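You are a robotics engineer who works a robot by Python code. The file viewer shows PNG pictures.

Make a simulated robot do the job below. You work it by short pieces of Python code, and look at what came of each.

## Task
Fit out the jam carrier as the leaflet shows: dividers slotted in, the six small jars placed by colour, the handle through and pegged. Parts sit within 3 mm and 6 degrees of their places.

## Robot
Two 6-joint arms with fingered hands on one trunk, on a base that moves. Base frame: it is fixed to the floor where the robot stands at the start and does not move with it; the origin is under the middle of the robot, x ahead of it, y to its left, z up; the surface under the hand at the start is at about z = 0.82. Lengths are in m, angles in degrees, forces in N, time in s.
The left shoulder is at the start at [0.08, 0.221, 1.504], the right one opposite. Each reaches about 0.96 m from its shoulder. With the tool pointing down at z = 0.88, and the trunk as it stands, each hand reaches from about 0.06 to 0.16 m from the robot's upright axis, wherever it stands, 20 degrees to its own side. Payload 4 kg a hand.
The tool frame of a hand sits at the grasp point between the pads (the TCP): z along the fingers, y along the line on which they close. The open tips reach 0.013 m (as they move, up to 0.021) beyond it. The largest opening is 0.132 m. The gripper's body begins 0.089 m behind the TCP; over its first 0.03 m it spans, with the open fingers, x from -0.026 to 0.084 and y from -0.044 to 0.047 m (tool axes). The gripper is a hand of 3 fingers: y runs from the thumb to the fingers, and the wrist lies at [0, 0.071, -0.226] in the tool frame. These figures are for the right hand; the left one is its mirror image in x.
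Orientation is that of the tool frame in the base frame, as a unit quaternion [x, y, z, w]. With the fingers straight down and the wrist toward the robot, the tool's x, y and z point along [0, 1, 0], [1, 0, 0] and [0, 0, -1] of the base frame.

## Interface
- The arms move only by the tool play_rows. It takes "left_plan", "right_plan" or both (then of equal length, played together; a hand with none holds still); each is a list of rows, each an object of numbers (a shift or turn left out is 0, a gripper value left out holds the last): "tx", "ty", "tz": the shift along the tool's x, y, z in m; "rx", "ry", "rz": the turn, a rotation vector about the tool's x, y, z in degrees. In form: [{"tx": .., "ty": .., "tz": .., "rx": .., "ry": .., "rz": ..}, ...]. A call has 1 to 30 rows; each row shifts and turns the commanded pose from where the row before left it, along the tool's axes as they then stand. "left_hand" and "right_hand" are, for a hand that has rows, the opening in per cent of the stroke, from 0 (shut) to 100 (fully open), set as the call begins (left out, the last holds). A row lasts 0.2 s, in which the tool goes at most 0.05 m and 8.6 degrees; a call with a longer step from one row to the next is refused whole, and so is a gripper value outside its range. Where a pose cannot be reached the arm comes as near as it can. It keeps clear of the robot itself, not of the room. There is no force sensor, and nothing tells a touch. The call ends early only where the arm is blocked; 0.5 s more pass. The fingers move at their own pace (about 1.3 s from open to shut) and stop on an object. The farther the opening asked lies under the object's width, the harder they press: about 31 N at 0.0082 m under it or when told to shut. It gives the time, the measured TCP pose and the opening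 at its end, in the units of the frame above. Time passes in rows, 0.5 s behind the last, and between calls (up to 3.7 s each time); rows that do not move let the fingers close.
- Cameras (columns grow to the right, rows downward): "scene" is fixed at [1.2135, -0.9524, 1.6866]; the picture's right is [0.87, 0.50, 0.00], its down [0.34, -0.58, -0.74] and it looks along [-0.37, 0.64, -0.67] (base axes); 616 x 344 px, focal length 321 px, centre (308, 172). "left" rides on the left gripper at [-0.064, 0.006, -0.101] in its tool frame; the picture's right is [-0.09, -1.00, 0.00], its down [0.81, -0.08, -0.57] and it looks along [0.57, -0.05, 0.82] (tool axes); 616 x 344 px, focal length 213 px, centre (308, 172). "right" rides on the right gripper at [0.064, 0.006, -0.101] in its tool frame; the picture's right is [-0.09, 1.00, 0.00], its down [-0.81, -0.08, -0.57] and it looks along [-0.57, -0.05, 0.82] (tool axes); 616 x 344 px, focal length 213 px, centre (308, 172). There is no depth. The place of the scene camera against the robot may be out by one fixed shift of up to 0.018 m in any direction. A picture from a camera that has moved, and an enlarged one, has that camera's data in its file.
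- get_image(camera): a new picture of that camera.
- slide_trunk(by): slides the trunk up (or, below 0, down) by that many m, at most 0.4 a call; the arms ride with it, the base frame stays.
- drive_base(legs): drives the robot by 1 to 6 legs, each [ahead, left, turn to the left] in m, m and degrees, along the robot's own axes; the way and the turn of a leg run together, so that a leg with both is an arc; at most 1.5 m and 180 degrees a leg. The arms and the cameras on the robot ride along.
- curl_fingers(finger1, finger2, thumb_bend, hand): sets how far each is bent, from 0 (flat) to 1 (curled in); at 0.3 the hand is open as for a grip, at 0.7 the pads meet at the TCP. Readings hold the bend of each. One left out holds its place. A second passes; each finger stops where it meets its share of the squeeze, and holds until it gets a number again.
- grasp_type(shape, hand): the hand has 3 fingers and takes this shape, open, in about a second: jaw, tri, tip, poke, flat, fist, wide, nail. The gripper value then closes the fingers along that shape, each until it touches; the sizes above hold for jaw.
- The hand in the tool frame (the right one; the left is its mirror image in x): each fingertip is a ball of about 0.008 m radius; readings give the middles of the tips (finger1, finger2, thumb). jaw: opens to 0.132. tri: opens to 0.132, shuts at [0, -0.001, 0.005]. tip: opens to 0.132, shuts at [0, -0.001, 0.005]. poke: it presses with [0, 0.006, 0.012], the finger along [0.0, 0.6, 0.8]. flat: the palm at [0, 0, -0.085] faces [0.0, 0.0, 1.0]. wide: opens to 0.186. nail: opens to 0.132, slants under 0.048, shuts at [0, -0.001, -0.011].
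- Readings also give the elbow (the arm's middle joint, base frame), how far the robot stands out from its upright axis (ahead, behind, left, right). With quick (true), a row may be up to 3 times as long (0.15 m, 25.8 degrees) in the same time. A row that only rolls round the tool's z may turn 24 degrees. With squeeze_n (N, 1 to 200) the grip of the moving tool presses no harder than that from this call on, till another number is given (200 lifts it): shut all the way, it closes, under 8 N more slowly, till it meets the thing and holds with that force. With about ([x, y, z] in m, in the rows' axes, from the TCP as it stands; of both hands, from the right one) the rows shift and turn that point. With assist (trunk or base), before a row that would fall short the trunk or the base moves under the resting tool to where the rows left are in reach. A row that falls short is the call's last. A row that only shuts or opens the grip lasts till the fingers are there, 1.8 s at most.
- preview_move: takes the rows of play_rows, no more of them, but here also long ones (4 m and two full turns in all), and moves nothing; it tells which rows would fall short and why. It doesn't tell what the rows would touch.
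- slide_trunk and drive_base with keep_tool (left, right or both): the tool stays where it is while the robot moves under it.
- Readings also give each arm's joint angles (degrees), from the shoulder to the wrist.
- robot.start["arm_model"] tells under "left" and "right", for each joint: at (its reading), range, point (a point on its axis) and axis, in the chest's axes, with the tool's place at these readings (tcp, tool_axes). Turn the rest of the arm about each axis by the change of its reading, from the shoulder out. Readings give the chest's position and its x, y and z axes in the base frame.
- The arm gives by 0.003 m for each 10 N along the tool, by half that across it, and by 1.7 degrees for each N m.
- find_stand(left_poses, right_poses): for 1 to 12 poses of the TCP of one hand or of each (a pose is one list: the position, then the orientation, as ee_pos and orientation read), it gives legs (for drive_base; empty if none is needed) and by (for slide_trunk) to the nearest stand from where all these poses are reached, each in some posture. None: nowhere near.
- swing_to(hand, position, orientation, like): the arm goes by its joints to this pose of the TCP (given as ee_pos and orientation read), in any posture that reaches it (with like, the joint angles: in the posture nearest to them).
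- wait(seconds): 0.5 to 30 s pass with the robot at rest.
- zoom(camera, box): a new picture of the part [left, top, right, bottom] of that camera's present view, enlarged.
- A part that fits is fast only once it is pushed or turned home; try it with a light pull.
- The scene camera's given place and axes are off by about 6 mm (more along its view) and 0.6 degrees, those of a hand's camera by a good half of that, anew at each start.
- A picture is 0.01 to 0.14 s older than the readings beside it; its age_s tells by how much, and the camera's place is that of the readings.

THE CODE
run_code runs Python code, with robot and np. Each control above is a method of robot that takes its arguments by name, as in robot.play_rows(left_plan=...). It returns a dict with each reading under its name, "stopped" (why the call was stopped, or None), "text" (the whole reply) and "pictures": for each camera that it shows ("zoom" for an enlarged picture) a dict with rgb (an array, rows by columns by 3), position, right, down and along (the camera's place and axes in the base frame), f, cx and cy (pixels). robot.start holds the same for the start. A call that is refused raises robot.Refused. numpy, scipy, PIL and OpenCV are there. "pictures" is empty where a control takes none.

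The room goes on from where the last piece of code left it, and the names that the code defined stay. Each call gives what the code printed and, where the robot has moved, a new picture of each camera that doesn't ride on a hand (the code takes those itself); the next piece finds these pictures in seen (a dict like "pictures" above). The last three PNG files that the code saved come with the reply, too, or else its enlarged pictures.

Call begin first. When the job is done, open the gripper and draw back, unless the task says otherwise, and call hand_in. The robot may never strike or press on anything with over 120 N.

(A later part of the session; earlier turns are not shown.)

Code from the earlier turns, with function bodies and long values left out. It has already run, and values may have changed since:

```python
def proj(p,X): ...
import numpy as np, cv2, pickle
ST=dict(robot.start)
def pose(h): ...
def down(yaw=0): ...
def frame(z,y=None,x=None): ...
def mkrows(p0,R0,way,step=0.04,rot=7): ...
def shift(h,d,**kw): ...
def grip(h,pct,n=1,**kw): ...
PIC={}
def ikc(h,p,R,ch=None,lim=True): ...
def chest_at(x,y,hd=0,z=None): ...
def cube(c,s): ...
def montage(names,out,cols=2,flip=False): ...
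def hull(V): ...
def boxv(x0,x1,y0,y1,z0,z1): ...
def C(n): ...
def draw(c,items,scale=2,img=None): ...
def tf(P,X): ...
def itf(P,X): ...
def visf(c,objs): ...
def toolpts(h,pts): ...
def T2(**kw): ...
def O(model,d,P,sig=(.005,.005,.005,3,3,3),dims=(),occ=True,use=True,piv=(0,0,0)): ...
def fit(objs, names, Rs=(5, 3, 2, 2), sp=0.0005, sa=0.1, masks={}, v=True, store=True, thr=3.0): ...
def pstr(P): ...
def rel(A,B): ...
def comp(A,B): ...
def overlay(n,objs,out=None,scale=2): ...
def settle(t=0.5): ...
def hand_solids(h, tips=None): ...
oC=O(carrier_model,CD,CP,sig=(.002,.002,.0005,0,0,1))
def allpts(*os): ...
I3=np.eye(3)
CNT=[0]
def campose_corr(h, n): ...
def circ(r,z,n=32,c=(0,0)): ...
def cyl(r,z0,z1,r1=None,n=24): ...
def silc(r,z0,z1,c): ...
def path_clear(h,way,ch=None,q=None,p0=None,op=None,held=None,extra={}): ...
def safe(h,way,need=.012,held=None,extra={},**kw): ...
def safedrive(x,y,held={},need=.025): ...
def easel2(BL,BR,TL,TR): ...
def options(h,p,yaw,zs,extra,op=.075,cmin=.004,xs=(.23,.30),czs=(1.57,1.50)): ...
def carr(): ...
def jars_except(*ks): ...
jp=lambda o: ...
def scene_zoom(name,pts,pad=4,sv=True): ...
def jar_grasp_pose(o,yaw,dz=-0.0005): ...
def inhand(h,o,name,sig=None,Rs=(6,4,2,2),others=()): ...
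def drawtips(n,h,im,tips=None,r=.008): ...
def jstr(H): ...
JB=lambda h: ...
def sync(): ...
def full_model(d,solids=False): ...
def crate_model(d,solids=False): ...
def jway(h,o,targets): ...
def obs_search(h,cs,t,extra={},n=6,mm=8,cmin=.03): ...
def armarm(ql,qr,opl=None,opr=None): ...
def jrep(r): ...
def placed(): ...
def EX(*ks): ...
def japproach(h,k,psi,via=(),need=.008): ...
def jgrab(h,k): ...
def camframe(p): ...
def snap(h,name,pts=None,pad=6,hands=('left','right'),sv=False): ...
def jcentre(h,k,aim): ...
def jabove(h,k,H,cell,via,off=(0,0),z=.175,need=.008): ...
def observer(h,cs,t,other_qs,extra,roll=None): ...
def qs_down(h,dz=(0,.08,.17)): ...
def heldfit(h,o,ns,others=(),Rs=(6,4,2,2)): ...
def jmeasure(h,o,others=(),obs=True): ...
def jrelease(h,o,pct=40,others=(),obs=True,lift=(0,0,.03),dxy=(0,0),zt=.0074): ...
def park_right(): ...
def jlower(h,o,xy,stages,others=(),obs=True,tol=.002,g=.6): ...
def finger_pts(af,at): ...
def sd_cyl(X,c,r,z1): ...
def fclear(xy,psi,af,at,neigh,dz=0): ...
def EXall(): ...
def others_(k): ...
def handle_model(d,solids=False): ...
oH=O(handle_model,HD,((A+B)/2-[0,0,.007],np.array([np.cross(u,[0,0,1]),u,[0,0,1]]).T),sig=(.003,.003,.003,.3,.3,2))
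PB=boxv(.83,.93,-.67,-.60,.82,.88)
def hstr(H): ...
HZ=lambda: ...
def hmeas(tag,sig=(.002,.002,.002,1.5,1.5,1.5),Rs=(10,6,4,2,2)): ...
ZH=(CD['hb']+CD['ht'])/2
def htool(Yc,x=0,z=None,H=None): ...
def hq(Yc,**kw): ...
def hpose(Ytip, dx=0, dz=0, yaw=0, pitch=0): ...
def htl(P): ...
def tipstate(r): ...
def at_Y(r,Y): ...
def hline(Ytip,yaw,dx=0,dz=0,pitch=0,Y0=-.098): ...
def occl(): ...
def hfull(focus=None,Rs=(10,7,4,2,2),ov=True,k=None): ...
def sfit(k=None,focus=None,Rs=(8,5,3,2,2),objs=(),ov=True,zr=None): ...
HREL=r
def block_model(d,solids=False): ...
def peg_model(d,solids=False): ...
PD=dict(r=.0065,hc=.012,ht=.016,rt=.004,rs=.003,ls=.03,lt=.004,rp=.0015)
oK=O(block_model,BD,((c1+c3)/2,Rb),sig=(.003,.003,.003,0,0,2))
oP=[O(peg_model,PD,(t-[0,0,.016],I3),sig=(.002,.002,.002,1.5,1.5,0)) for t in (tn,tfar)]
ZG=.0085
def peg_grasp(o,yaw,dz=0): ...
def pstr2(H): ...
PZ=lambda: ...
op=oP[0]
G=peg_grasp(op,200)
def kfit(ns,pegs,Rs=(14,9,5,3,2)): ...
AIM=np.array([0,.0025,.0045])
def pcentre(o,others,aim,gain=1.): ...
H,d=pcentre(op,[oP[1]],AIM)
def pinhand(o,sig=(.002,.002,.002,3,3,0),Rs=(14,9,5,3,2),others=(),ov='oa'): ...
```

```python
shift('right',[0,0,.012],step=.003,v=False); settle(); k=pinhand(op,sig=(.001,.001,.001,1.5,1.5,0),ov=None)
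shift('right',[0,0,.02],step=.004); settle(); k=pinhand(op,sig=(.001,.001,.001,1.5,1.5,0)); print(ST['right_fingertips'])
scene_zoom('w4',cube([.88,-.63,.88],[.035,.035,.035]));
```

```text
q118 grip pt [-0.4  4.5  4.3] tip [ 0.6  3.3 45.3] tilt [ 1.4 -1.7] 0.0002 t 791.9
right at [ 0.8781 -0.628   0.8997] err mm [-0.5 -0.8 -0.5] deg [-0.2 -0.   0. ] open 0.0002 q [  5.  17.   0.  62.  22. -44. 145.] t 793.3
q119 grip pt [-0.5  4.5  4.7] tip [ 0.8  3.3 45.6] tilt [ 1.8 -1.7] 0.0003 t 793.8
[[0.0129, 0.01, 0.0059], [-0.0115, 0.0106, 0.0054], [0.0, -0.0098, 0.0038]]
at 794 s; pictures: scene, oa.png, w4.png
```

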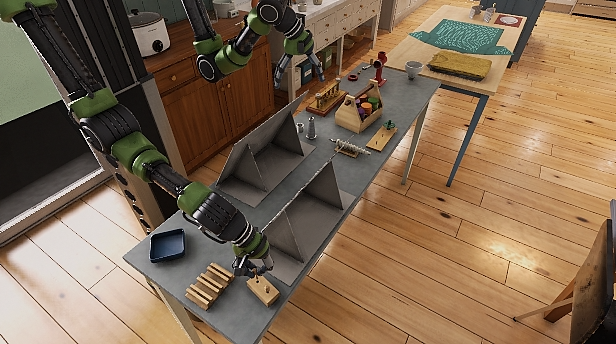

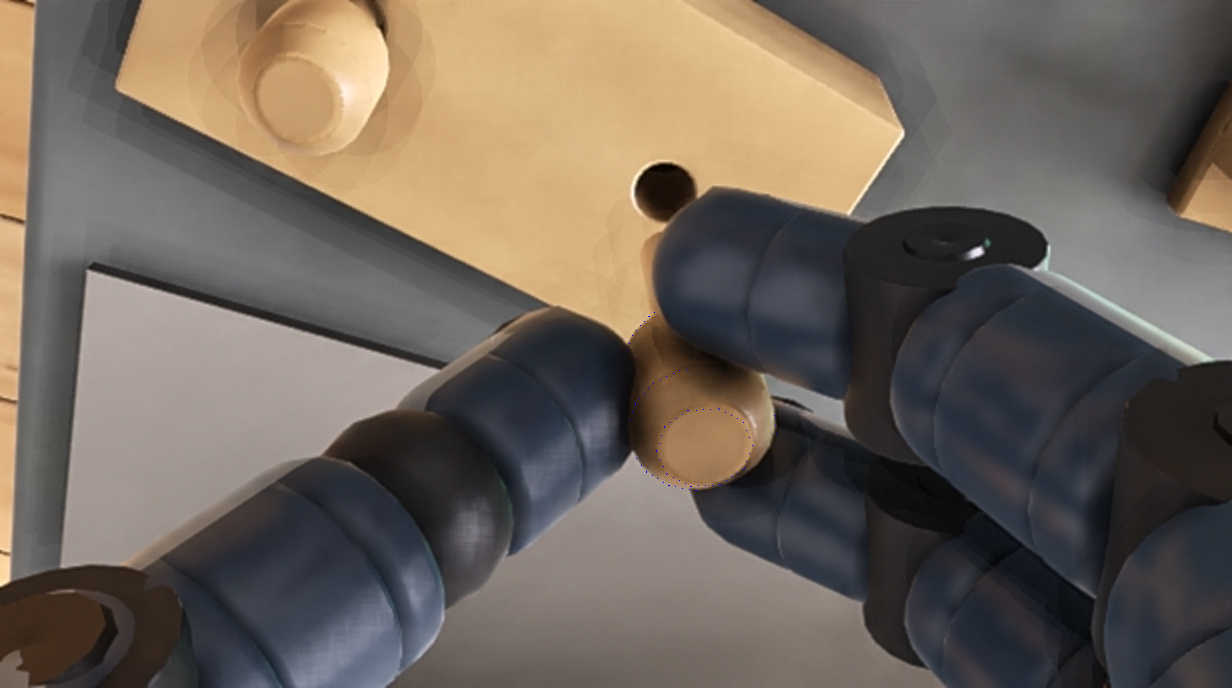

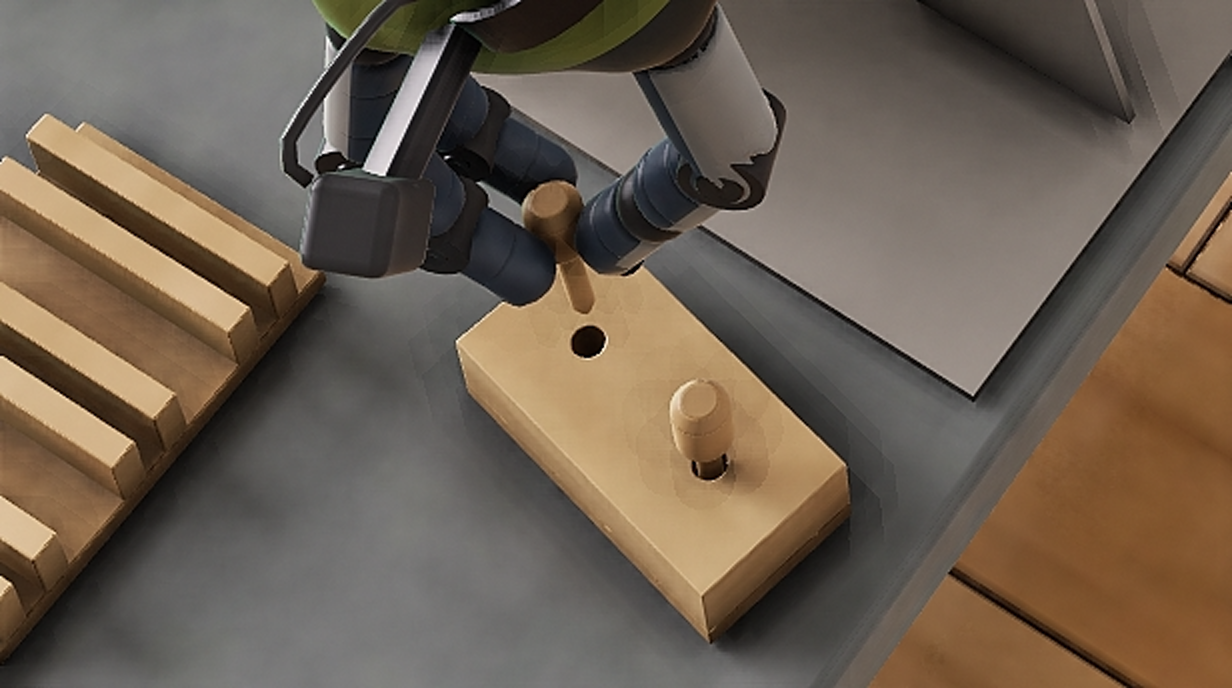

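```python
k0=k
settle(10); k=pinhand(op,sig=(.001,.001,.001,1.5,1.5,0),ov=None)
shift('right',[0,-.02,.005],step=.02,v=False); shift('right',[0,.012,0],step=.02,v=False); settle(5); k=pinhand(op,sig=(.001,.001,.001,1.5,1.5,0))
montage([np.asarray(PIC[n+'b']['rgb']).astype(np.uint8)[80:280,220:460].repeat(2,0).repeat(2,1) for n in (k0,k)],'ob')
```

```text
q120 grip pt [-0.2  4.3  4.4] tip [ 1.2  2.4 45.3] tilt [ 2.  -2.6] 0.0003 t 803.8
q121 grip pt [-0.2  3.9  4.1] tip [ 1.5  2.6 45. ] tilt [ 2.4 -1.9] 0.001 t 810.3
at 810 s; pictures: scene, oa.png, ob.png
```

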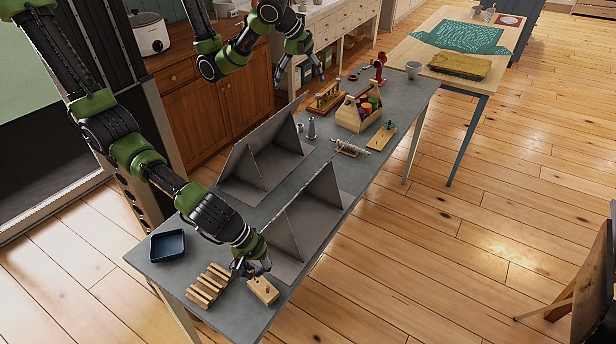

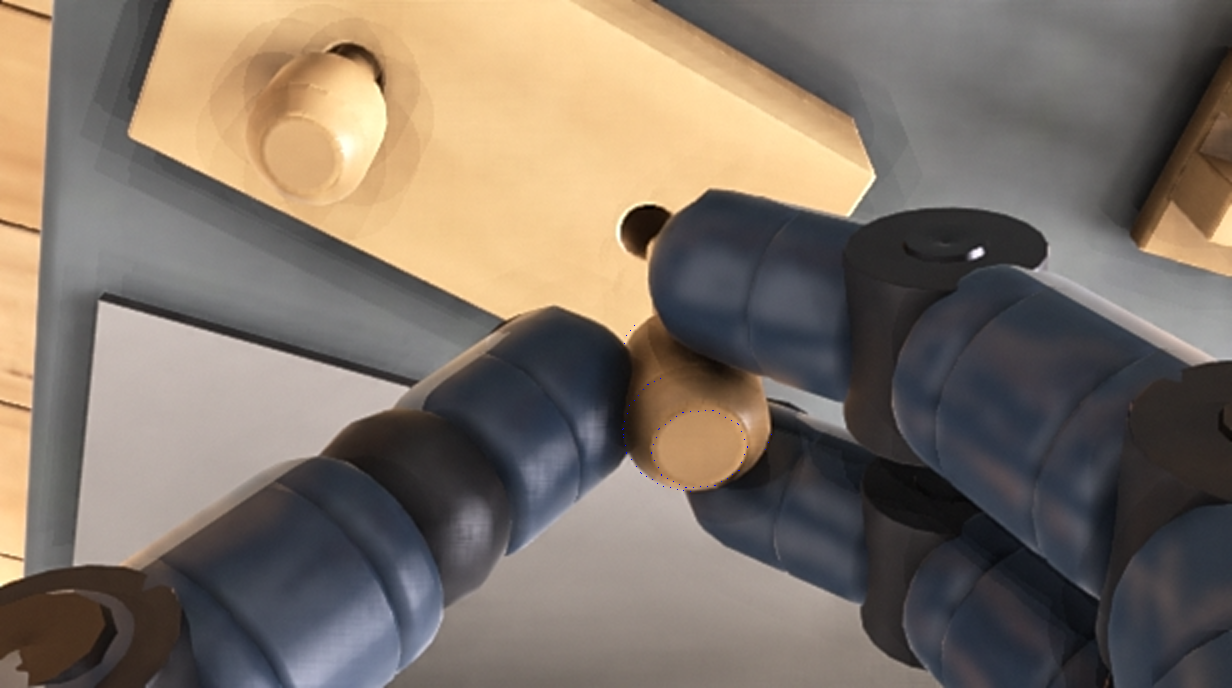

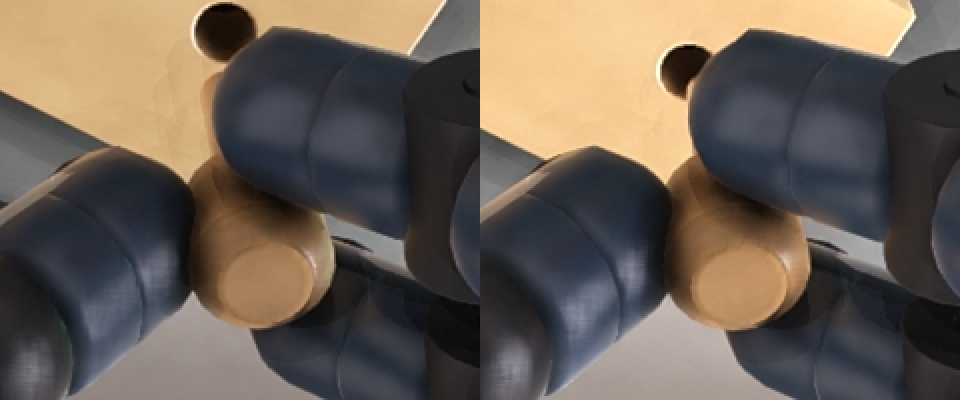

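```python
x0,y0,_=ST['robot x, y, heading']; p,R=pose('right'); PEG=[(0,.004,z,.006) for z in (.02,.04)]
safe('right',[([.872,-.68,.93],down(200)),([.85,-.72,1.05],down(205)),([x0+.50,y0-.27,1.205],down(226))],need=-.002,step=.02,rot=4); settle()
k=pinhand(op,sig=(.001,.001,.001,1.5,1.5,0),ov=None)
hR=tf(oC['P'],np.array([0,-.1133,ZH+.0063])); hL=tf(oC['P'],np.array([0,.1133,ZH+.0063])); print(hR,hL)
for y_ in (.0,.05,.1,.15):
    ch=chest_at(.25,y_)
    for yaw in (225,240,255,270):
        for q in ikc('right',hR+[0,0,.03],down(yaw),ch):
            if q[5]<0 and q[6]>0:
                c,m,q1=path_clear('right',[(hR+[0,0,.031],down(yaw)),(hR+[0,0,.15],down(yaw))],ch,q,(hR+[0,0,.03],down(yaw)),.005); print(y_,yaw,np.round(q),c,m)
safedrive(.25,.05,held={'right':PEG}); settle(); k=pinhand(op,sig=(.001,.001,.001,1.5,1.5,0))
```

```text
clear (0.022, 'far easel') margin 6
right at [ 0.7471 -0.6664  1.2055] err mm [-2.5  1.   0.5] deg [-0.1 -0.3 -0. ] open 0.0009 q [  16.   11.    0.  125.   36. -109.  139.] t 814.7
q122 grip pt [0.3 4.2 3.6] tip [ 0.2  3.2 44.6] tilt [-0.2 -1.5] 0.001 t 815.2
[0.7651 0.2092 0.971 ] [0.8032 0.4325 0.971 ]
0.0 240 [-43.  27.   0.  64.  14. -53. 158.] (0.071, 'near easel') 9
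0.0 255 [-41.  28.   0.  62.  25. -58. 139.] (0.073, 'near easel') 25
0.0 270 [-39.  31.   0.  58.  33. -65. 121.] (0.076, 'near easel') 34
0.05 240 [-39.  21.   0.  73.  16. -57. 154.] (0.065, 'near easel') 12
0.05 255 [-37.  22.   0.  71.  27. -63. 136.] (0.062, 'near easel') 28
0.05 270 [-35.  25.   0.  67.  34. -70. 120.] (0.072, 'near easel') 29
0.1 225 [-36.  15.   0.  82.   7. -57. 169.] (0.062, 'near easel') 0
0.1 240 [-34.  16.   0.  81.  19. -61. 150.] (0.058, 'near easel') 16
0.1 255 [-32.  17.   0.  78.  28. -67. 133.] (0.066, 'near easel') 30
0.1 270 [-31.  20.   0.  75.  35. -75. 117.] (0.062, 'near easel') 25
0.15 225 [-31.  10.   0.  88.  11. -60. 164.] (0.062, 'near easel') 5
0.15 240 [-29.  12.   0.  86.  22. -64. 145.] (0.055, 'near easel') 20
0.15 255 [-27.  13.   0.  84.  30. -71. 129.] (0.061, 'near easel') 27
0.15 270 [-26.  16.   0.  80.  36. -79. 114.] (0.057, 'near easel') 21
drive clear [(0.092, 'near easel'), (0.103, 'near easel')]
base [0.2524, 0.0517, -0.0] None t 818.6
q123 grip pt [0.4 4.6 3.2] tip [ 0.2  4.  44.2] tilt [-0.3 -0.9] 0.0016 t 819.1
at 819 s; pictures: scene, oa.png
```

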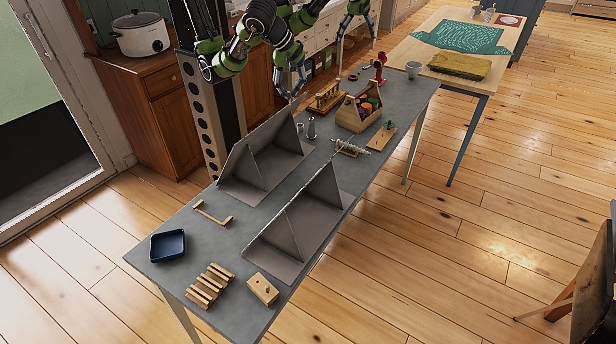

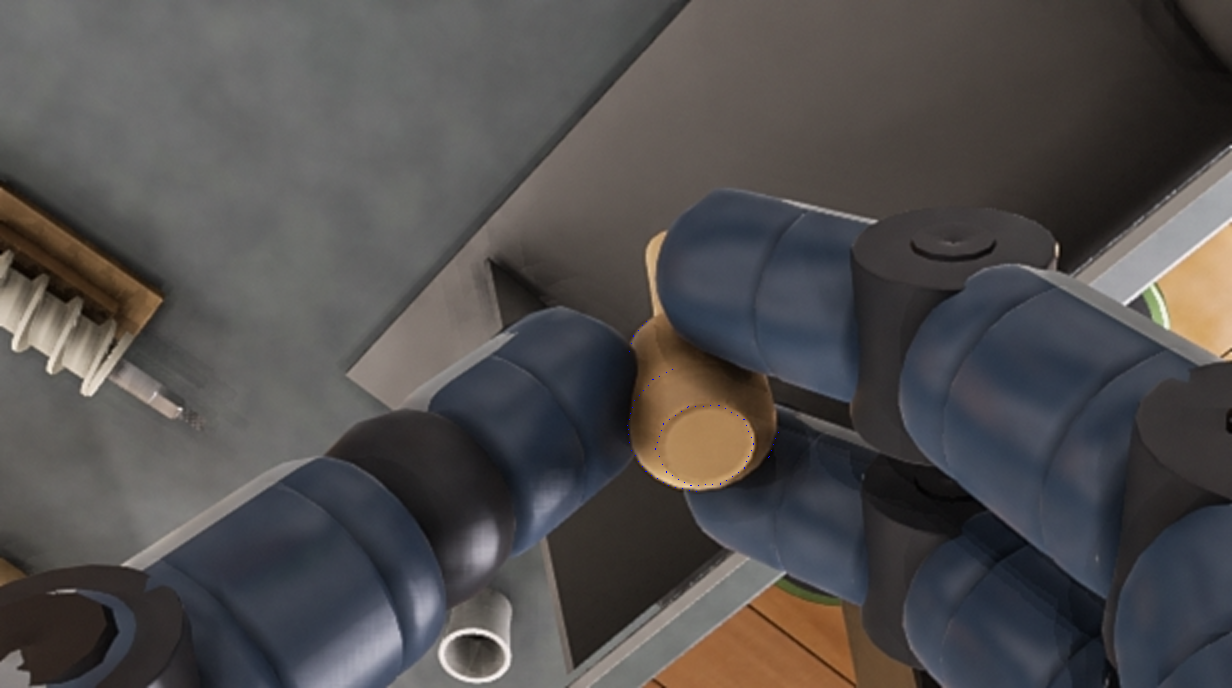

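```python
def rq(p,yaw): return [q for q in ikc('right',p,down(yaw)) if q[5]<0 and q[6]>0][0]
RQ=[rq(hR+[0,0,z],yw) for z in (.03,.08,.15) for yw in (243,270)]
cs=[(x,y,z) for x in (.52,.56) for y in (.18,.22,.26) for z in (1.04,1.07)]
Lo=obs_search('left',cs,hR+[0,0,.015],EX(),n=0)
res=[(o,min(armarm(q,o[4],opl=.132) for q in RQ)) for o in Lo]
res=[r_ for r_ in res if r_[1]>.03]
for i,(o,a1) in enumerate(res[:30]): print(i,o[6],o[0],o[1],o[2].round(3),np.round(o[4]),o[5],a1)
```

```text
0 (0.56, 0.26, 1.07) 25 -30 [0.666 0.231 1.021] [ -3. -26.   0. 122. -18. -71. -74.] (0.061, 'crate_model40_22') 0.059
1 (0.56, 0.26, 1.07) 25 -15 [0.666 0.233 1.021] [-13. -27.   0. 122. -33. -70. -70.] (0.066, 'crate_model40_19') 0.059
2 (0.56, 0.22, 1.07) 25 -30 [0.669 0.212 1.02 ] [-14. -24.   0. 122. -25. -80. -53.] (0.056, 'gearbar') 0.042
3 (0.56, 0.26, 1.07) 26 -45 [0.666 0.23  1.022] [  6. -24.   0. 121.  -3. -74. -76.] (0.049, 'gearbar') 0.059
4 (0.56, 0.22, 1.07) 26 -45 [0.669 0.211 1.021] [ -5. -25.   0. 121. -11. -77. -54.] (0.046, 'gearbar') 0.044
5 (0.56, 0.26, 1.04) 28 -30 [0.671 0.23  1.006] [ -2. -28.   0. 119. -18. -57. -70.] (0.05, 'g11') 0.061
6 (0.52, 0.26, 1.07) 20 -30 [0.629 0.235 1.027] [ -4. -34.   0. 127. -19. -65. -69.] (0.063, 'gearbar') 0.09
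7 (0.56, 0.26, 1.07) 29 -60 [0.666 0.229 1.023] [ 14. -23.   0. 118.  10. -78. -77.] (0.036, 'gearbar') 0.06
8 (0.52, 0.26, 1.04) 25 -30 [0.633 0.234 1.01 ] [ -3. -36.   0. 122. -20. -53. -64.] (0.046, 'gearbar') 0.091
9 (0.52, 0.26, 1.07) 22 -45 [0.629 0.234 1.028] [  8. -32.   0. 125.  -2. -67. -76.] (0.049, 'gearbar') 0.09
10 (0.52, 0.22, 1.07) 21 -30 [0.631 0.213 1.027] [-18. -32.   0. 126. -28. -76. -46.] (0.063, 'gearbar') 0.075
11 (0.56, 0.26, 1.07) 27 0 [0.666 0.234 1.021] [-22. -27.   0. 120. -48. -70. -67.] (0.059, 'crate_model40_22') 0.049
12 (0.56, 0.26, 1.04) 30 -45 [0.671 0.229 1.007] [  8. -27.   0. 117.   0. -61. -78.] (0.036, 'g11') 0.062
13 (0.56, 0.22, 1.04) 29 -30 [0.674 0.211 1.005] [-15. -27.   0. 118. -29. -68. -46.] (0.049, 'g11') 0.044
14 (0.52, 0.26, 1.07) 21 -15 [0.629 0.236 1.027] [-16. -34.   0. 126. -37. -67. -61.] (0.08, 'gearbar') 0.09
15 (0.56, 0.26, 1.04) 29 -15 [0.671 0.231 1.005] [-13. -29.   0. 118. -37. -58. -61.] (0.059, 'crate_model40_22') 0.061
16 (0.56, 0.22, 1.07) 27 -60 [0.669 0.21  1.022] [  4. -26.   0. 120.   3. -75. -56.] (0.035, 'gearbar') 0.047
17 (0.56, 0.18, 1.07) 26 -45 [0.669 0.192 1.021] [-16. -25.   0. 121. -18. -82. -32.] (0.043, 'gearbar') 0.032
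18 (0.52, 0.22, 1.07) 21 -45 [0.632 0.211 1.028] [ -6. -33.   0. 126. -12. -70. -51.] (0.049, 'gearbar') 0.076
19 (0.56, 0.22, 1.04) 29 -45 [0.674 0.21  1.006] [ -5. -28.   0. 118. -13. -63. -51.] (0.036, 'g11') 0.046
20 (0.52, 0.26, 1.07) 25 -60 [0.629 0.233 1.029] [ 18. -31.   0. 122.  13. -73. -81.] (0.039, 'gearbar') 0.092
21 (0.52, 0.26, 1.04) 26 -45 [0.633 0.233 1.011] [ 10. -34.   0. 121.   1. -55. -78.] (0.031, 'gearbar') 0.092
22 (0.52, 0.22, 1.07) 23 -15 [0.631 0.214 1.026] [-29. -30.   0. 124. -42. -83. -45.] (0.079, 'gearbar') 0.054
23 (0.56, 0.26, 1.04) 34 -60 [0.671 0.228 1.008] [ 16. -25.   0. 113.  15. -66. -83.] (0.031, 'gearbar') 0.064
24 (0.52, 0.18, 1.07) 23 -30 [0.631 0.191 1.027] [-30. -29.   0. 124. -32. -88. -28.] (0.063, 'gearbar') 0.046
25 (0.52, 0.22, 1.04) 26 -45 [0.636 0.211 1.01 ] [ -7. -35.   0. 121. -15. -58. -47.] (0.031, 'gearbar') 0.075
26 (0.52, 0.22, 1.07) 23 -60 [0.632 0.21  1.029] [  5. -34.   0. 124.   4. -68. -57.] (0.038, 'gearbar') 0.078
27 (0.56, 0.18, 1.07) 26 -60 [0.669 0.191 1.022] [ -8. -28.   0. 121.  -5. -74. -32.] (0.034, 'gearbar') 0.036
28 (0.56, 0.22, 1.04) 31 -15 [0.674 0.213 1.004] [-25. -26.   0. 116. -44. -74. -44.] (0.063, 'gearbar') 0.042
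29 (0.52, 0.26, 1.07) 29 -75 [0.629 0.232 1.03 ] [ 27. -29.   0. 118.  25. -79. -82.] (0.031, 'gearbar') 0.093
at 819 s; pictures: none, as the robot has not moved
```

```python
o=res[2][0]
safe('left',[(np.array([.68,.26,1.13]),o[3]),(o[2],o[3])],extra=EX(),need=.03,step=.03); settle()
snap('left','w5',allpts(oC,oH),pad=3); oC['sig']=np.array([.005,.005,.002,0,0,1.])
def hand_on(): oH['P']=comp(oC['P'],HREL)
fit([oC]+occl(),['w5'],sp=.0006,sa=.1,Rs=(14,10,6,4,2,2),v=False); print(pstr(oC['P'])); hand_on(); overlay('w5',[oC,oH]+occl(),'oa')
hR=tf(oH['P'],np.array([0,-.1133,.007]))
way=[([.76,.02,1.17],down(240)),(hR+[0,-.01,.13],down(245)),(hR-down(245)[:,1]*.004+[0,0,.044+.025],down(245))]
rows,poses=mkrows(*pose('right'),way,.03,7); q=np.array(ST['right_joint angles']); aa=[]
for p_,R_ in poses:
    q=min(ikc('right',p_,R_,lim=False),key=lambda s:np.abs(s-q).sum()); aa.append(armarm(q,np.array(ST['left_joint angles']),opl=.132))
print(min(aa)); assert min(aa)>.03
safe('right',way,extra=EX(),held=PEG,need=.01,step=.02,rot=4); settle()
k=pinhand(op,sig=(.001,.001,.001,1.5,1.5,0),ov=None)
snap('left','w6',cube(hR+[0,0,.03],[.02,.03,.045]),pad=2); overlay('w6',[oC,oH,op]+occl(),'ob'); overlay(k+'b',[oC,oH,op]+occl(),'oc');
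```

```text
clear (0.056, 'gearbar') margin 10
left at [0.6697 0.2086 1.0205] err mm [ 1.1 -3.1  0.2] deg [-0.2 -0.   0.1] open 0.1319 q [-15. -25.   0. 122. -25. -80. -53.] t 822.8
[783.9 321.3 821.5] mm  ypr [-9.7  0.   0. ]
0.046
clear (0.007, 'crate_model40_20') margin 7
Traceback (most recent call last):
  File "code168", line 12, in <module>
    safe('right',way,extra=EX(),held=PEG,need=.01,step=.02,rot=4); settle()
    ~~~~^^^^^^^^^^^^^^^^^^^^^^^^^^^^^^^^^^^^^^^^^^^^^^^^^^^^^^^^^
RuntimeError: unsafe path
at 823 s; pictures: scene, oa.png
```

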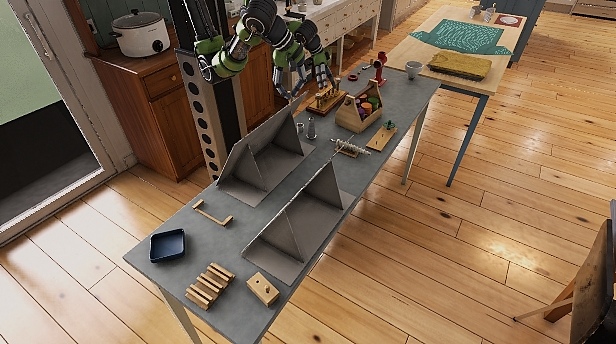

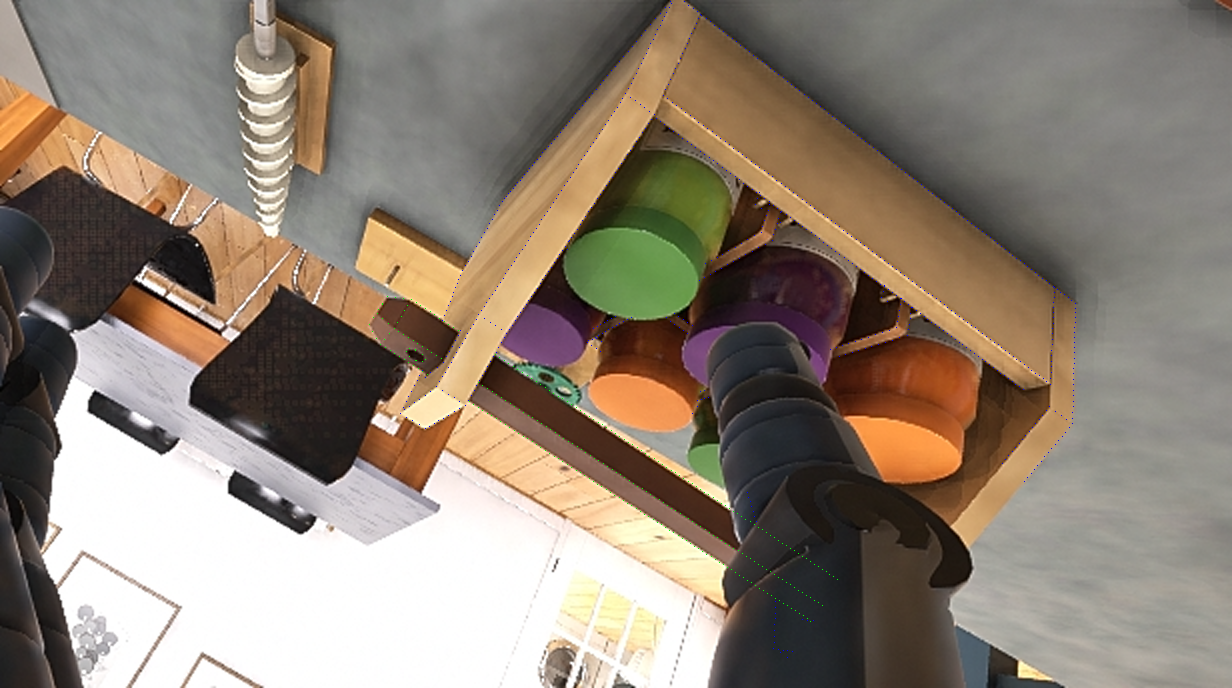

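```python
safe('right',way,extra=EX(),held=PEG,need=.005,step=.02,rot=4); settle()
k=pinhand(op,sig=(.001,.001,.001,1.5,1.5,0),ov=None)
snap('left','w6',cube(hR+[0,0,.035],[.015,.02,.04]),pad=2); overlay('w6',[oC,oH,op]+occl(),'ob'); overlay(k+'b',[oC,oH,op]+occl(),'oc');
```

```text
clear (0.007, 'crate_model40_20') margin 7
right at [0.7659 0.2141 1.0401] err mm [-0.8  0.7  0.8] deg [ 0.2 -0.2 -0.1] open 0.0017 q [-38.  20.   0.  81.  18. -65. 151.] t 829.9
q124 grip pt [0.7 4.8 3. ] tip [-0.   4.5 43.9] tilt [-1.  -0.4] 0.0017 t 830.4
at 830 s; pictures: scene, ob.png, oc.png
```

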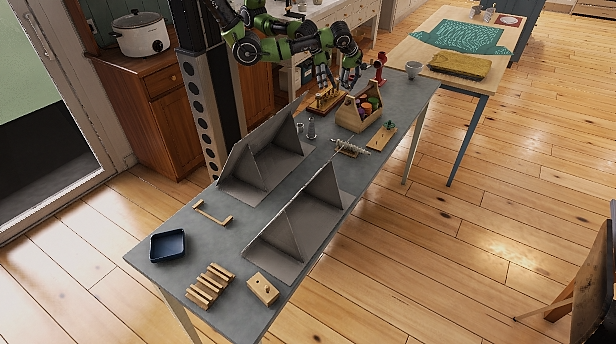

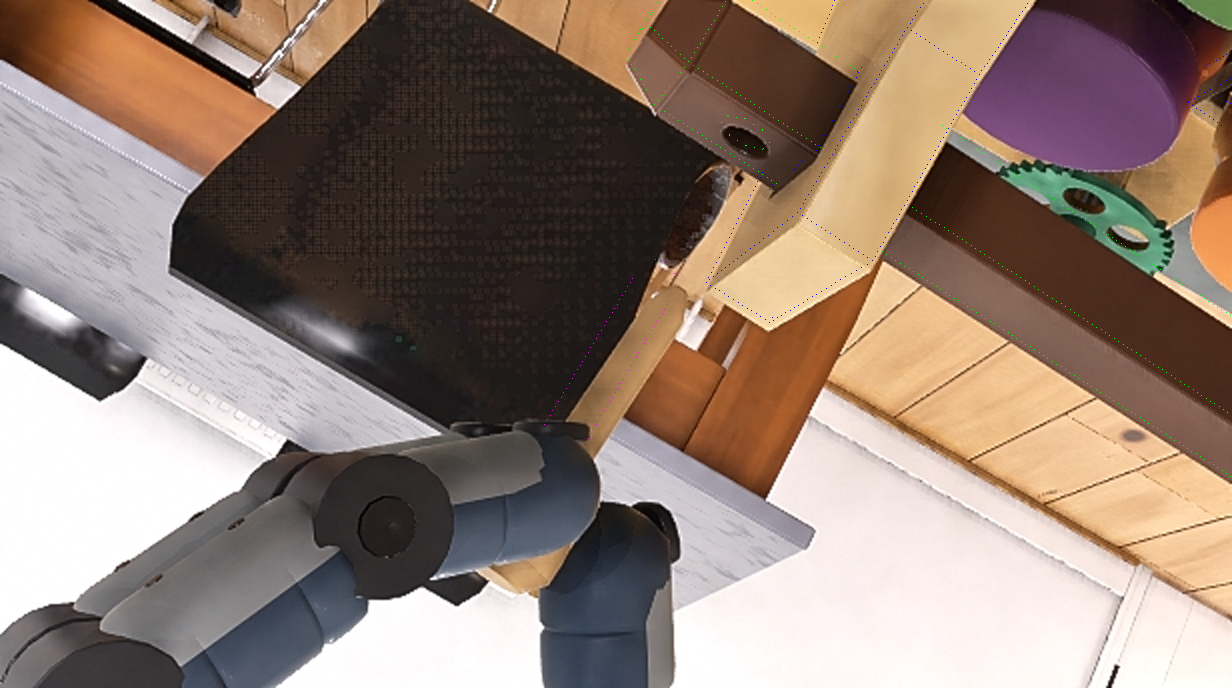

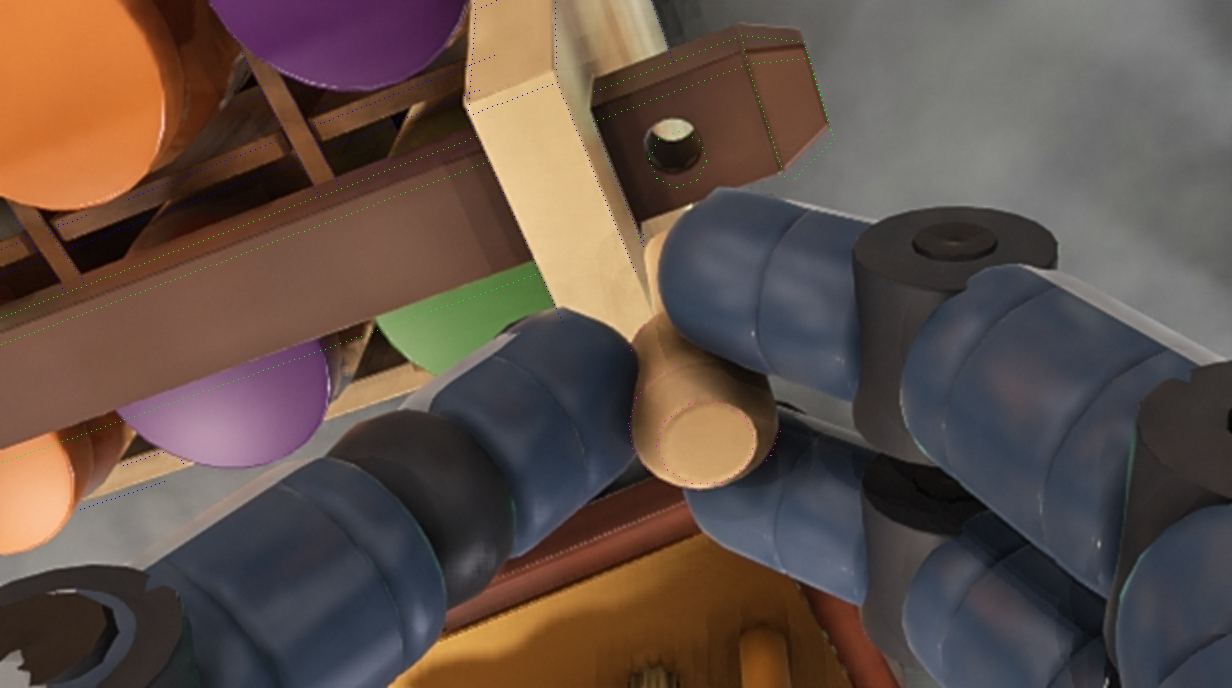

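```python
SPH=np.array([[np.cos(a)*np.cos(b),np.sin(a)*np.cos(b),np.sin(b)] for a in np.arange(0,6.28,np.pi/5) for b in (-1.1,-.55,0,.55,1.1)]+[[0,0,1],[0,0,-1.]])
def tight(h):
    S=hand_solids(h); tips=np.array(ST[h+'_fingertips'])
    for i,t in enumerate(tips):
        s=1 if i<2 else -1; a=abs(t[1]); t=np.array([(.012,-.012,0)[i],t[1],(.005,.005,.004)[i]]); k=np.array([t[0],s*(a+.0175),-.011])
        S[3*i]=hull(np.r_[t+SPH*.0092,k+SPH*.0115])
    return S
def psnap(hole):
    CNT[0]+=1; k='q%d'%CNT[0]; p=pose('right')[0]
    snap('right',k+'c'); snap('right',k+'d',toolpts('right',boxv(-.02,.025,-.025,.025,-.008,.07)),pad=2)
    snap('left',k+'a',allpts(oC,oH),pad=3); snap('left',k+'b',np.r_[cube(hole,[.012,.02,.014]),cube(p,[.01,.01,.008])],pad=2)
    S=tight('right')
    for c in 'abcd': PIC[k+c]['occ'][1]=(PIC[k+c]['occ'][1][0],S)
    return k
def carfit(k,o=None,Rs=(10,6,4,2,2)):
    global HREL
    ex=[]
    if o is not None: ex=[{**o,'P':comp(PIC[k+'c']['poses']['right'],o['H']) if 'H' in o else o['P'],'use':False,'sig':np.zeros(6)}]
    oC['sig']=np.array([.002,.002,.001,0,0,.4]); hand_on(); ns=[k+c for c in 'cdab']
    fit([oC,{**oH,'use':False,'sig':np.zeros(6)}]+ex+occl(),ns,sp=.001,sa=.12,Rs=Rs[:3],v=False); hand_on()
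    oH['sig']=np.array([.0007,.0015,.0004,.05,.2,.15]); oH['piv']=np.zeros(3)
    fit([oC,oH]+ex+occl(),ns,sp=.001,sa=.12,Rs=(6,4,2,2),v=False,warm=True); HREL=rel(oC['P'],oH['P'])
    T=campose_corr('right',k+'d')
    for c in 'bd':
        cc=C(k+c); PIC[k+c+'t']=dict(position=itf(T,cc['position']),right=T[1].T@cc['right'],down=T[1].T@cc['down'],along=T[1].T@cc['along'],f=cc['f'],cx=cc['cx'],cy=cc['cy'],rgb=cc['rgb'],cam='scene',
            occ=[((np.zeros(3),I3),PIC[k+c]['occ'][1][1])]+[(rel(T,j['P']),j['model'](j['d'],True)) for j in (oC,oH)])
    print(k,'handle',pstr((HREL[0]-[0,0,ZH],HREL[1])),'| carrier',pstr(oC['P']))
    return T
kA=psnap(hR); TA=carfit(kA,op)
p,R=pose('right'); safe('right',[(p+[0,-.004,.004],down(285))],need=0.01,extra=EX(),rot=4); settle()
kB=psnap(hR); TB=carfit(kB,op)
for n_,o_ in ((kA+'b','oa'),(kB+'b','ob'),(kB+'d','oc')): overlay(n_,[oC,oH]+occl(),o_)
```

```text
q125 handle [ 0.2  0.4 -0.8] mm  ypr [0.24 0.32 0.05] | carrier [785.  321.4 822. ] mm  ypr [-9.72  0.    0.  ]
clear (0.04, 'crate_model40_20') margin 28
right at [0.7665 0.2102 1.0439] err mm [ 1.2  0.4 -0.7] deg [-0.3  0.2 -0.2] open 0.0014 q [-34.  26.   0.  72.  37. -84. 111.] t 833.0
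q126 handle [ 0.   0.4 -0.7] mm  ypr [0.3  0.42 0.05] | carrier [785.6 321.9 822. ] mm  ypr [-9.73  0.    0.  ]
at 833 s; pictures: scene, oa.png, ob.png, oc.png
```

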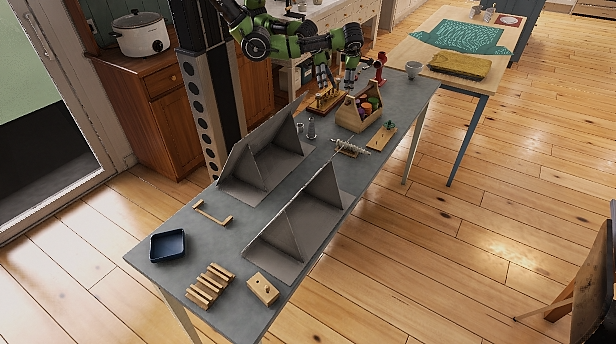

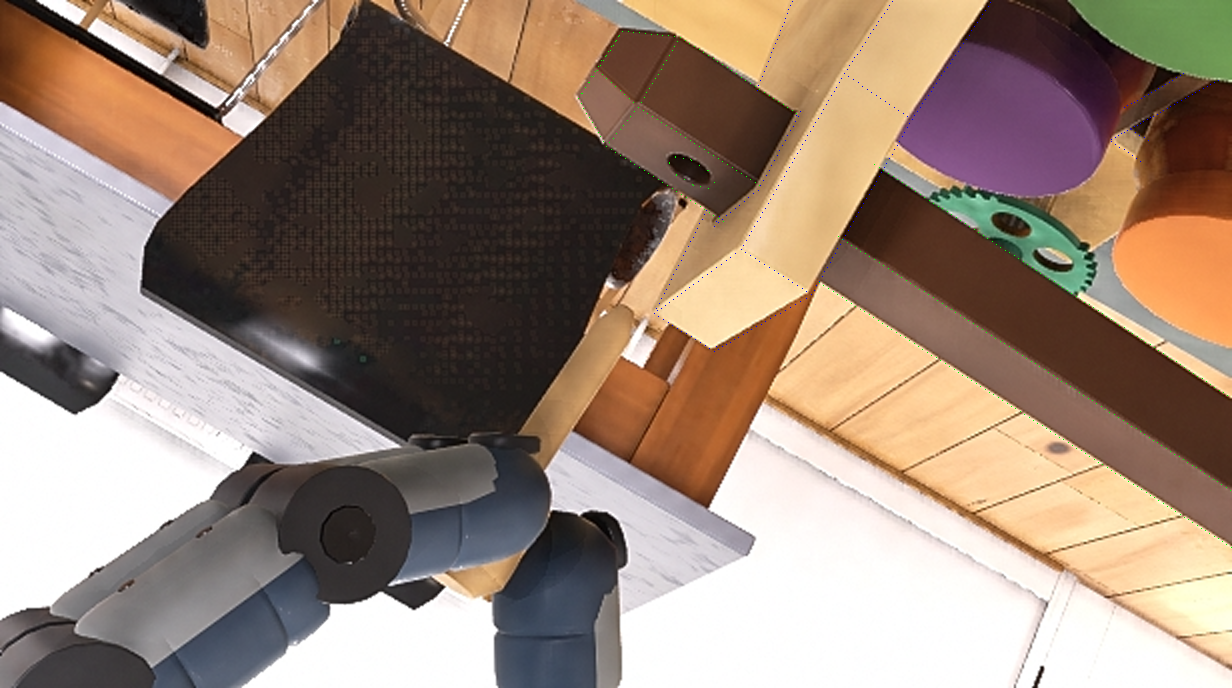

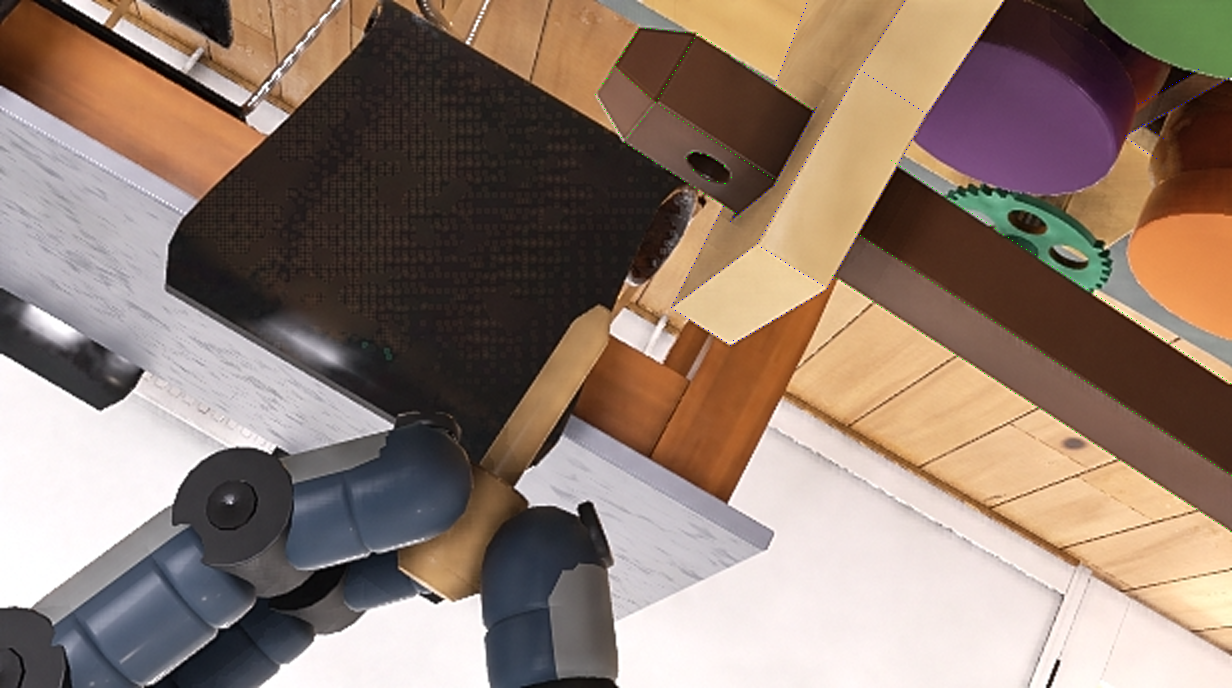

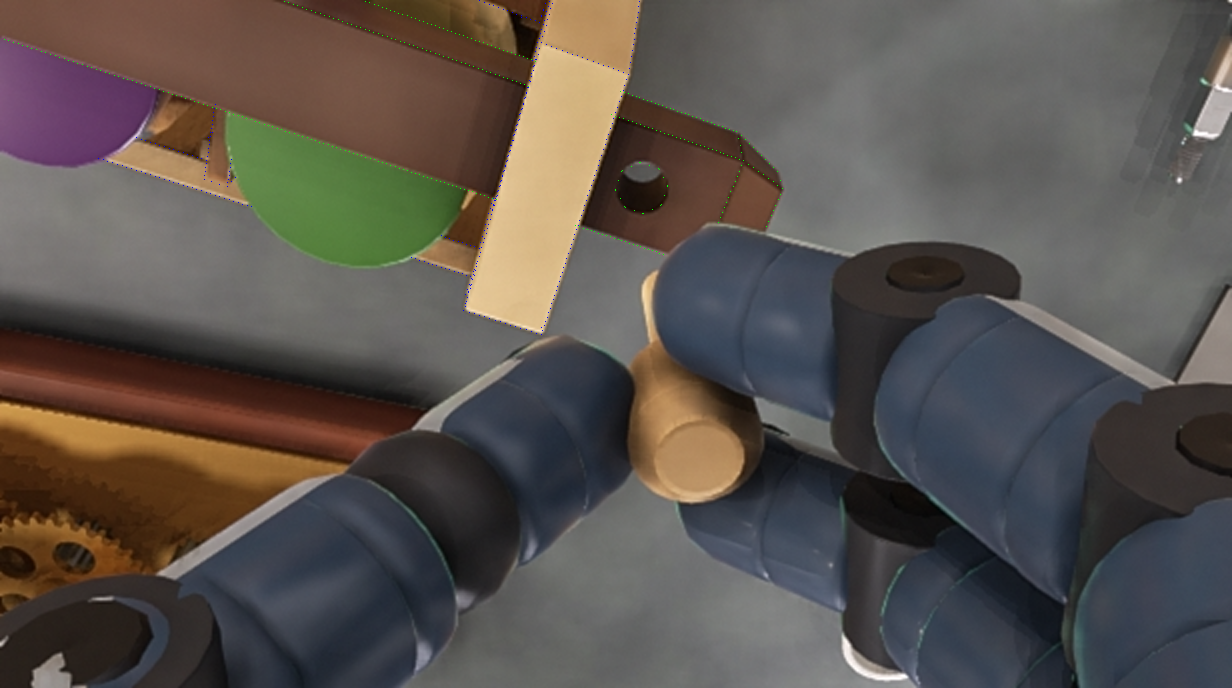

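```python
tip=T2(**{kA+'bt':(625,312),kB+'bt':(605,311)}); top=T2(**{kB+'dt':(699,456),kB+'bt':(423,581)}); print(tip,top)
tip,top=tip[0],top[0]; print(np.linalg.norm(tip-top))
def peg_from(top,tip):
    z=(top-tip)/np.linalg.norm(top-tip); return (top-z*PD['ht'],frame(z,x=[1,0,0]))
PD['ls']=np.linalg.norm(tip-top)-.016
def peg_model(d,solids=False):
    if solids: return [cyl(d['r'],0,d['hc']),cyl(d['r'],d['hc'],d['ht'],d['rt']),cyl(d['rs'],-d['ls']+d['lt'],0),cyl(d['rp'],-d['ls'],-d['ls']+d['lt'],d['rs'])]
    return np.concatenate([circ(d['r'],0,16),circ(d['r'],d['hc'],16),circ(d['rt'],d['ht'],10),circ(d['rp'],-d['ls'],6)])
def _psil(d,c):
    a=silc(d['rs'],-d['ls']+d['lt'],0,c); b=silc(d['rp'],-d['ls'],0,c)
    return np.r_[silc(d['r'],0,d['hc'],c),a,np.stack([a[:,0],b[:,0]],1)]
peg_model.sil=_psil
for o in oP: o['model']=peg_model; o['d']=PD
ot=O(peg_model,PD,peg_from(top,tip),sig=(.002,.002,.002,4,4,0),piv=(0,0,0))
ns=[kA+'bt',kB+'bt',kA+'dt',kB+'dt']
fit([ot],ns,sp=.0002,sa=.02,Rs=(6,4,3,2)); ot['dims']=('ls','lt','rp'); fit([ot],ns,sp=.0002,sa=.02,Rs=(4,3,2,2),warm=True); ot['dims']=()
print(pstr2(ot['P']),ot['d'] is PD,PD)
def crop(n,objs,ctr,w=260,h=344):
    im=overlay(n,objs,False); u,v=(proj(C(n),np.array([ctr]))[0]*2).astype(int); u=np.clip(u,w,1232-w); v=np.clip(v,h,688-h); return im[v-h:v+h,u-w:u+w]
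montage([crop(n,[ot],tf(ot['P'],np.array([0,0,-.008])),w=200) for n in (kA+'bt',kB+'bt',kB+'dt')],'oa',cols=3)
```

```text
(array([0.0002, 0.0017, 0.0433]), [[1.2, -1.7], [-0.7, 1.9]]) (array([ 0.0005,  0.0051, -0.0031]), [[1.4, 0.4], [1.0, 0.3]])
0.04647046885135004
fit [('q125bt', 33, 0.24), ('q126bt', 50, 0.21), ('q125dt', 20, 0.33), ('q126dt', 23, 0.85)] {}
   peg_model [-0.8  3.8 11.9] mm  ypr [  -0.09   -1.24 -176.17] sd [0.9  0.87 0.89 0.2  0.43 0.  ]
fit [('q125bt', 33, 0.25), ('q126bt', 51, 0.25), ('q125dt', 22, 0.31), ('q126dt', 22, 0.85)] {'ls': 30.69, 'lt': 4.81, 'rp': 1.65}
   peg_model [-0.6  3.8 11.7] mm  ypr [  -0.08   -1.09 -176.13] sd [1.05 0.87 0.89 0.18 0.45 0.  ]
grip pt [-0.4  4.3  3.2] tip [-1.2  1.7 42.3] tilt [-1.1 -3.9] True {'r': 0.007, 'hc': 0.013, 'ht': 0.016, 'rt': 0.0043, 'rs': 0.003, 'ls': 0.03068921359969282, 'lt': 0.004812231642751386, 'rp': 0.0016485313611245404}
at 833 s; pictures: oa.png
```

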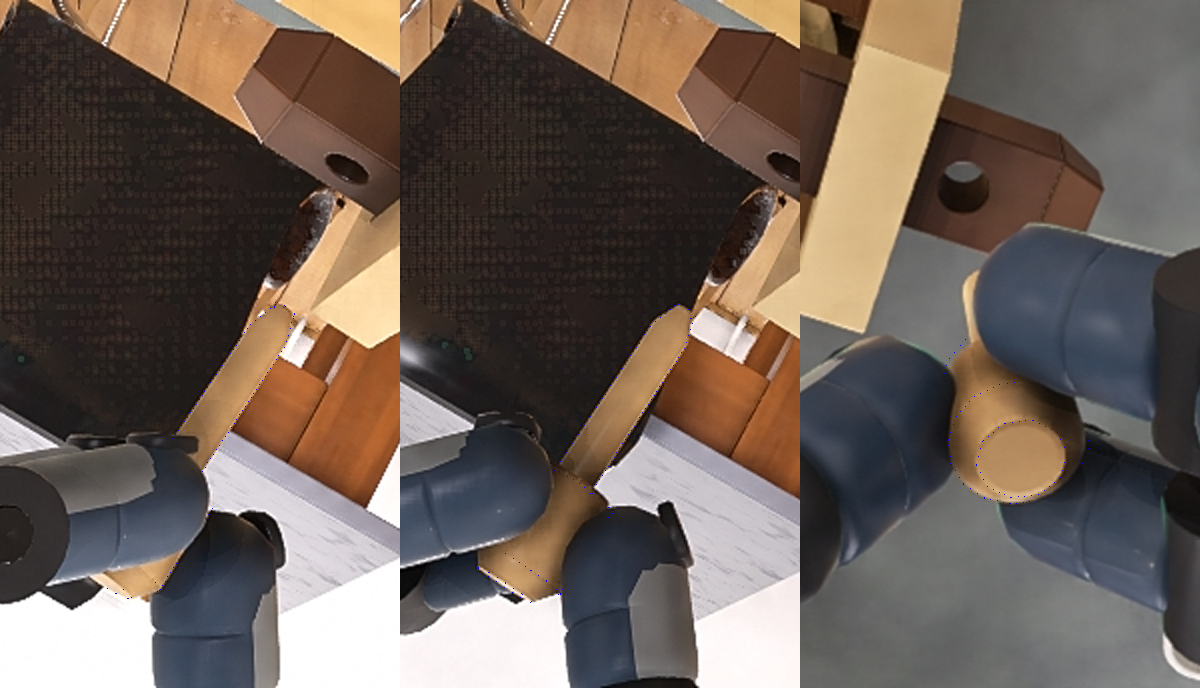

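```python
def bare(n,o,ctr,half=70,sc=6):
    c=C(n); E=tf(o['P'],np.concatenate([o['model'](o['d']),o['model'].sil(o['d'],itf(o['P'],c['position']))]))
    im=draw(c,[(E,visf(c,[(o['P'],o['model'](o['d'],True))]),(0,255,0))],sc); u,v=(proj(c,np.array([ctr]))[0]*sc).astype(int); h=half*sc; w=int(h*.6)
    u=np.clip(u,w,im.shape[1]-w); v=np.clip(v,h,im.shape[0]-h); return im[v-h:v+h,u-w:u+w]
ctr=tf(ot['P'],np.array([0,0,-.004]))
montage([bare(n,ot,ctr,half=95,sc=4) for n in (kA+'bt',kB+'bt',kB+'dt')],'oa',cols=3)
```

```text
at 833 s; pictures: oa.png
```

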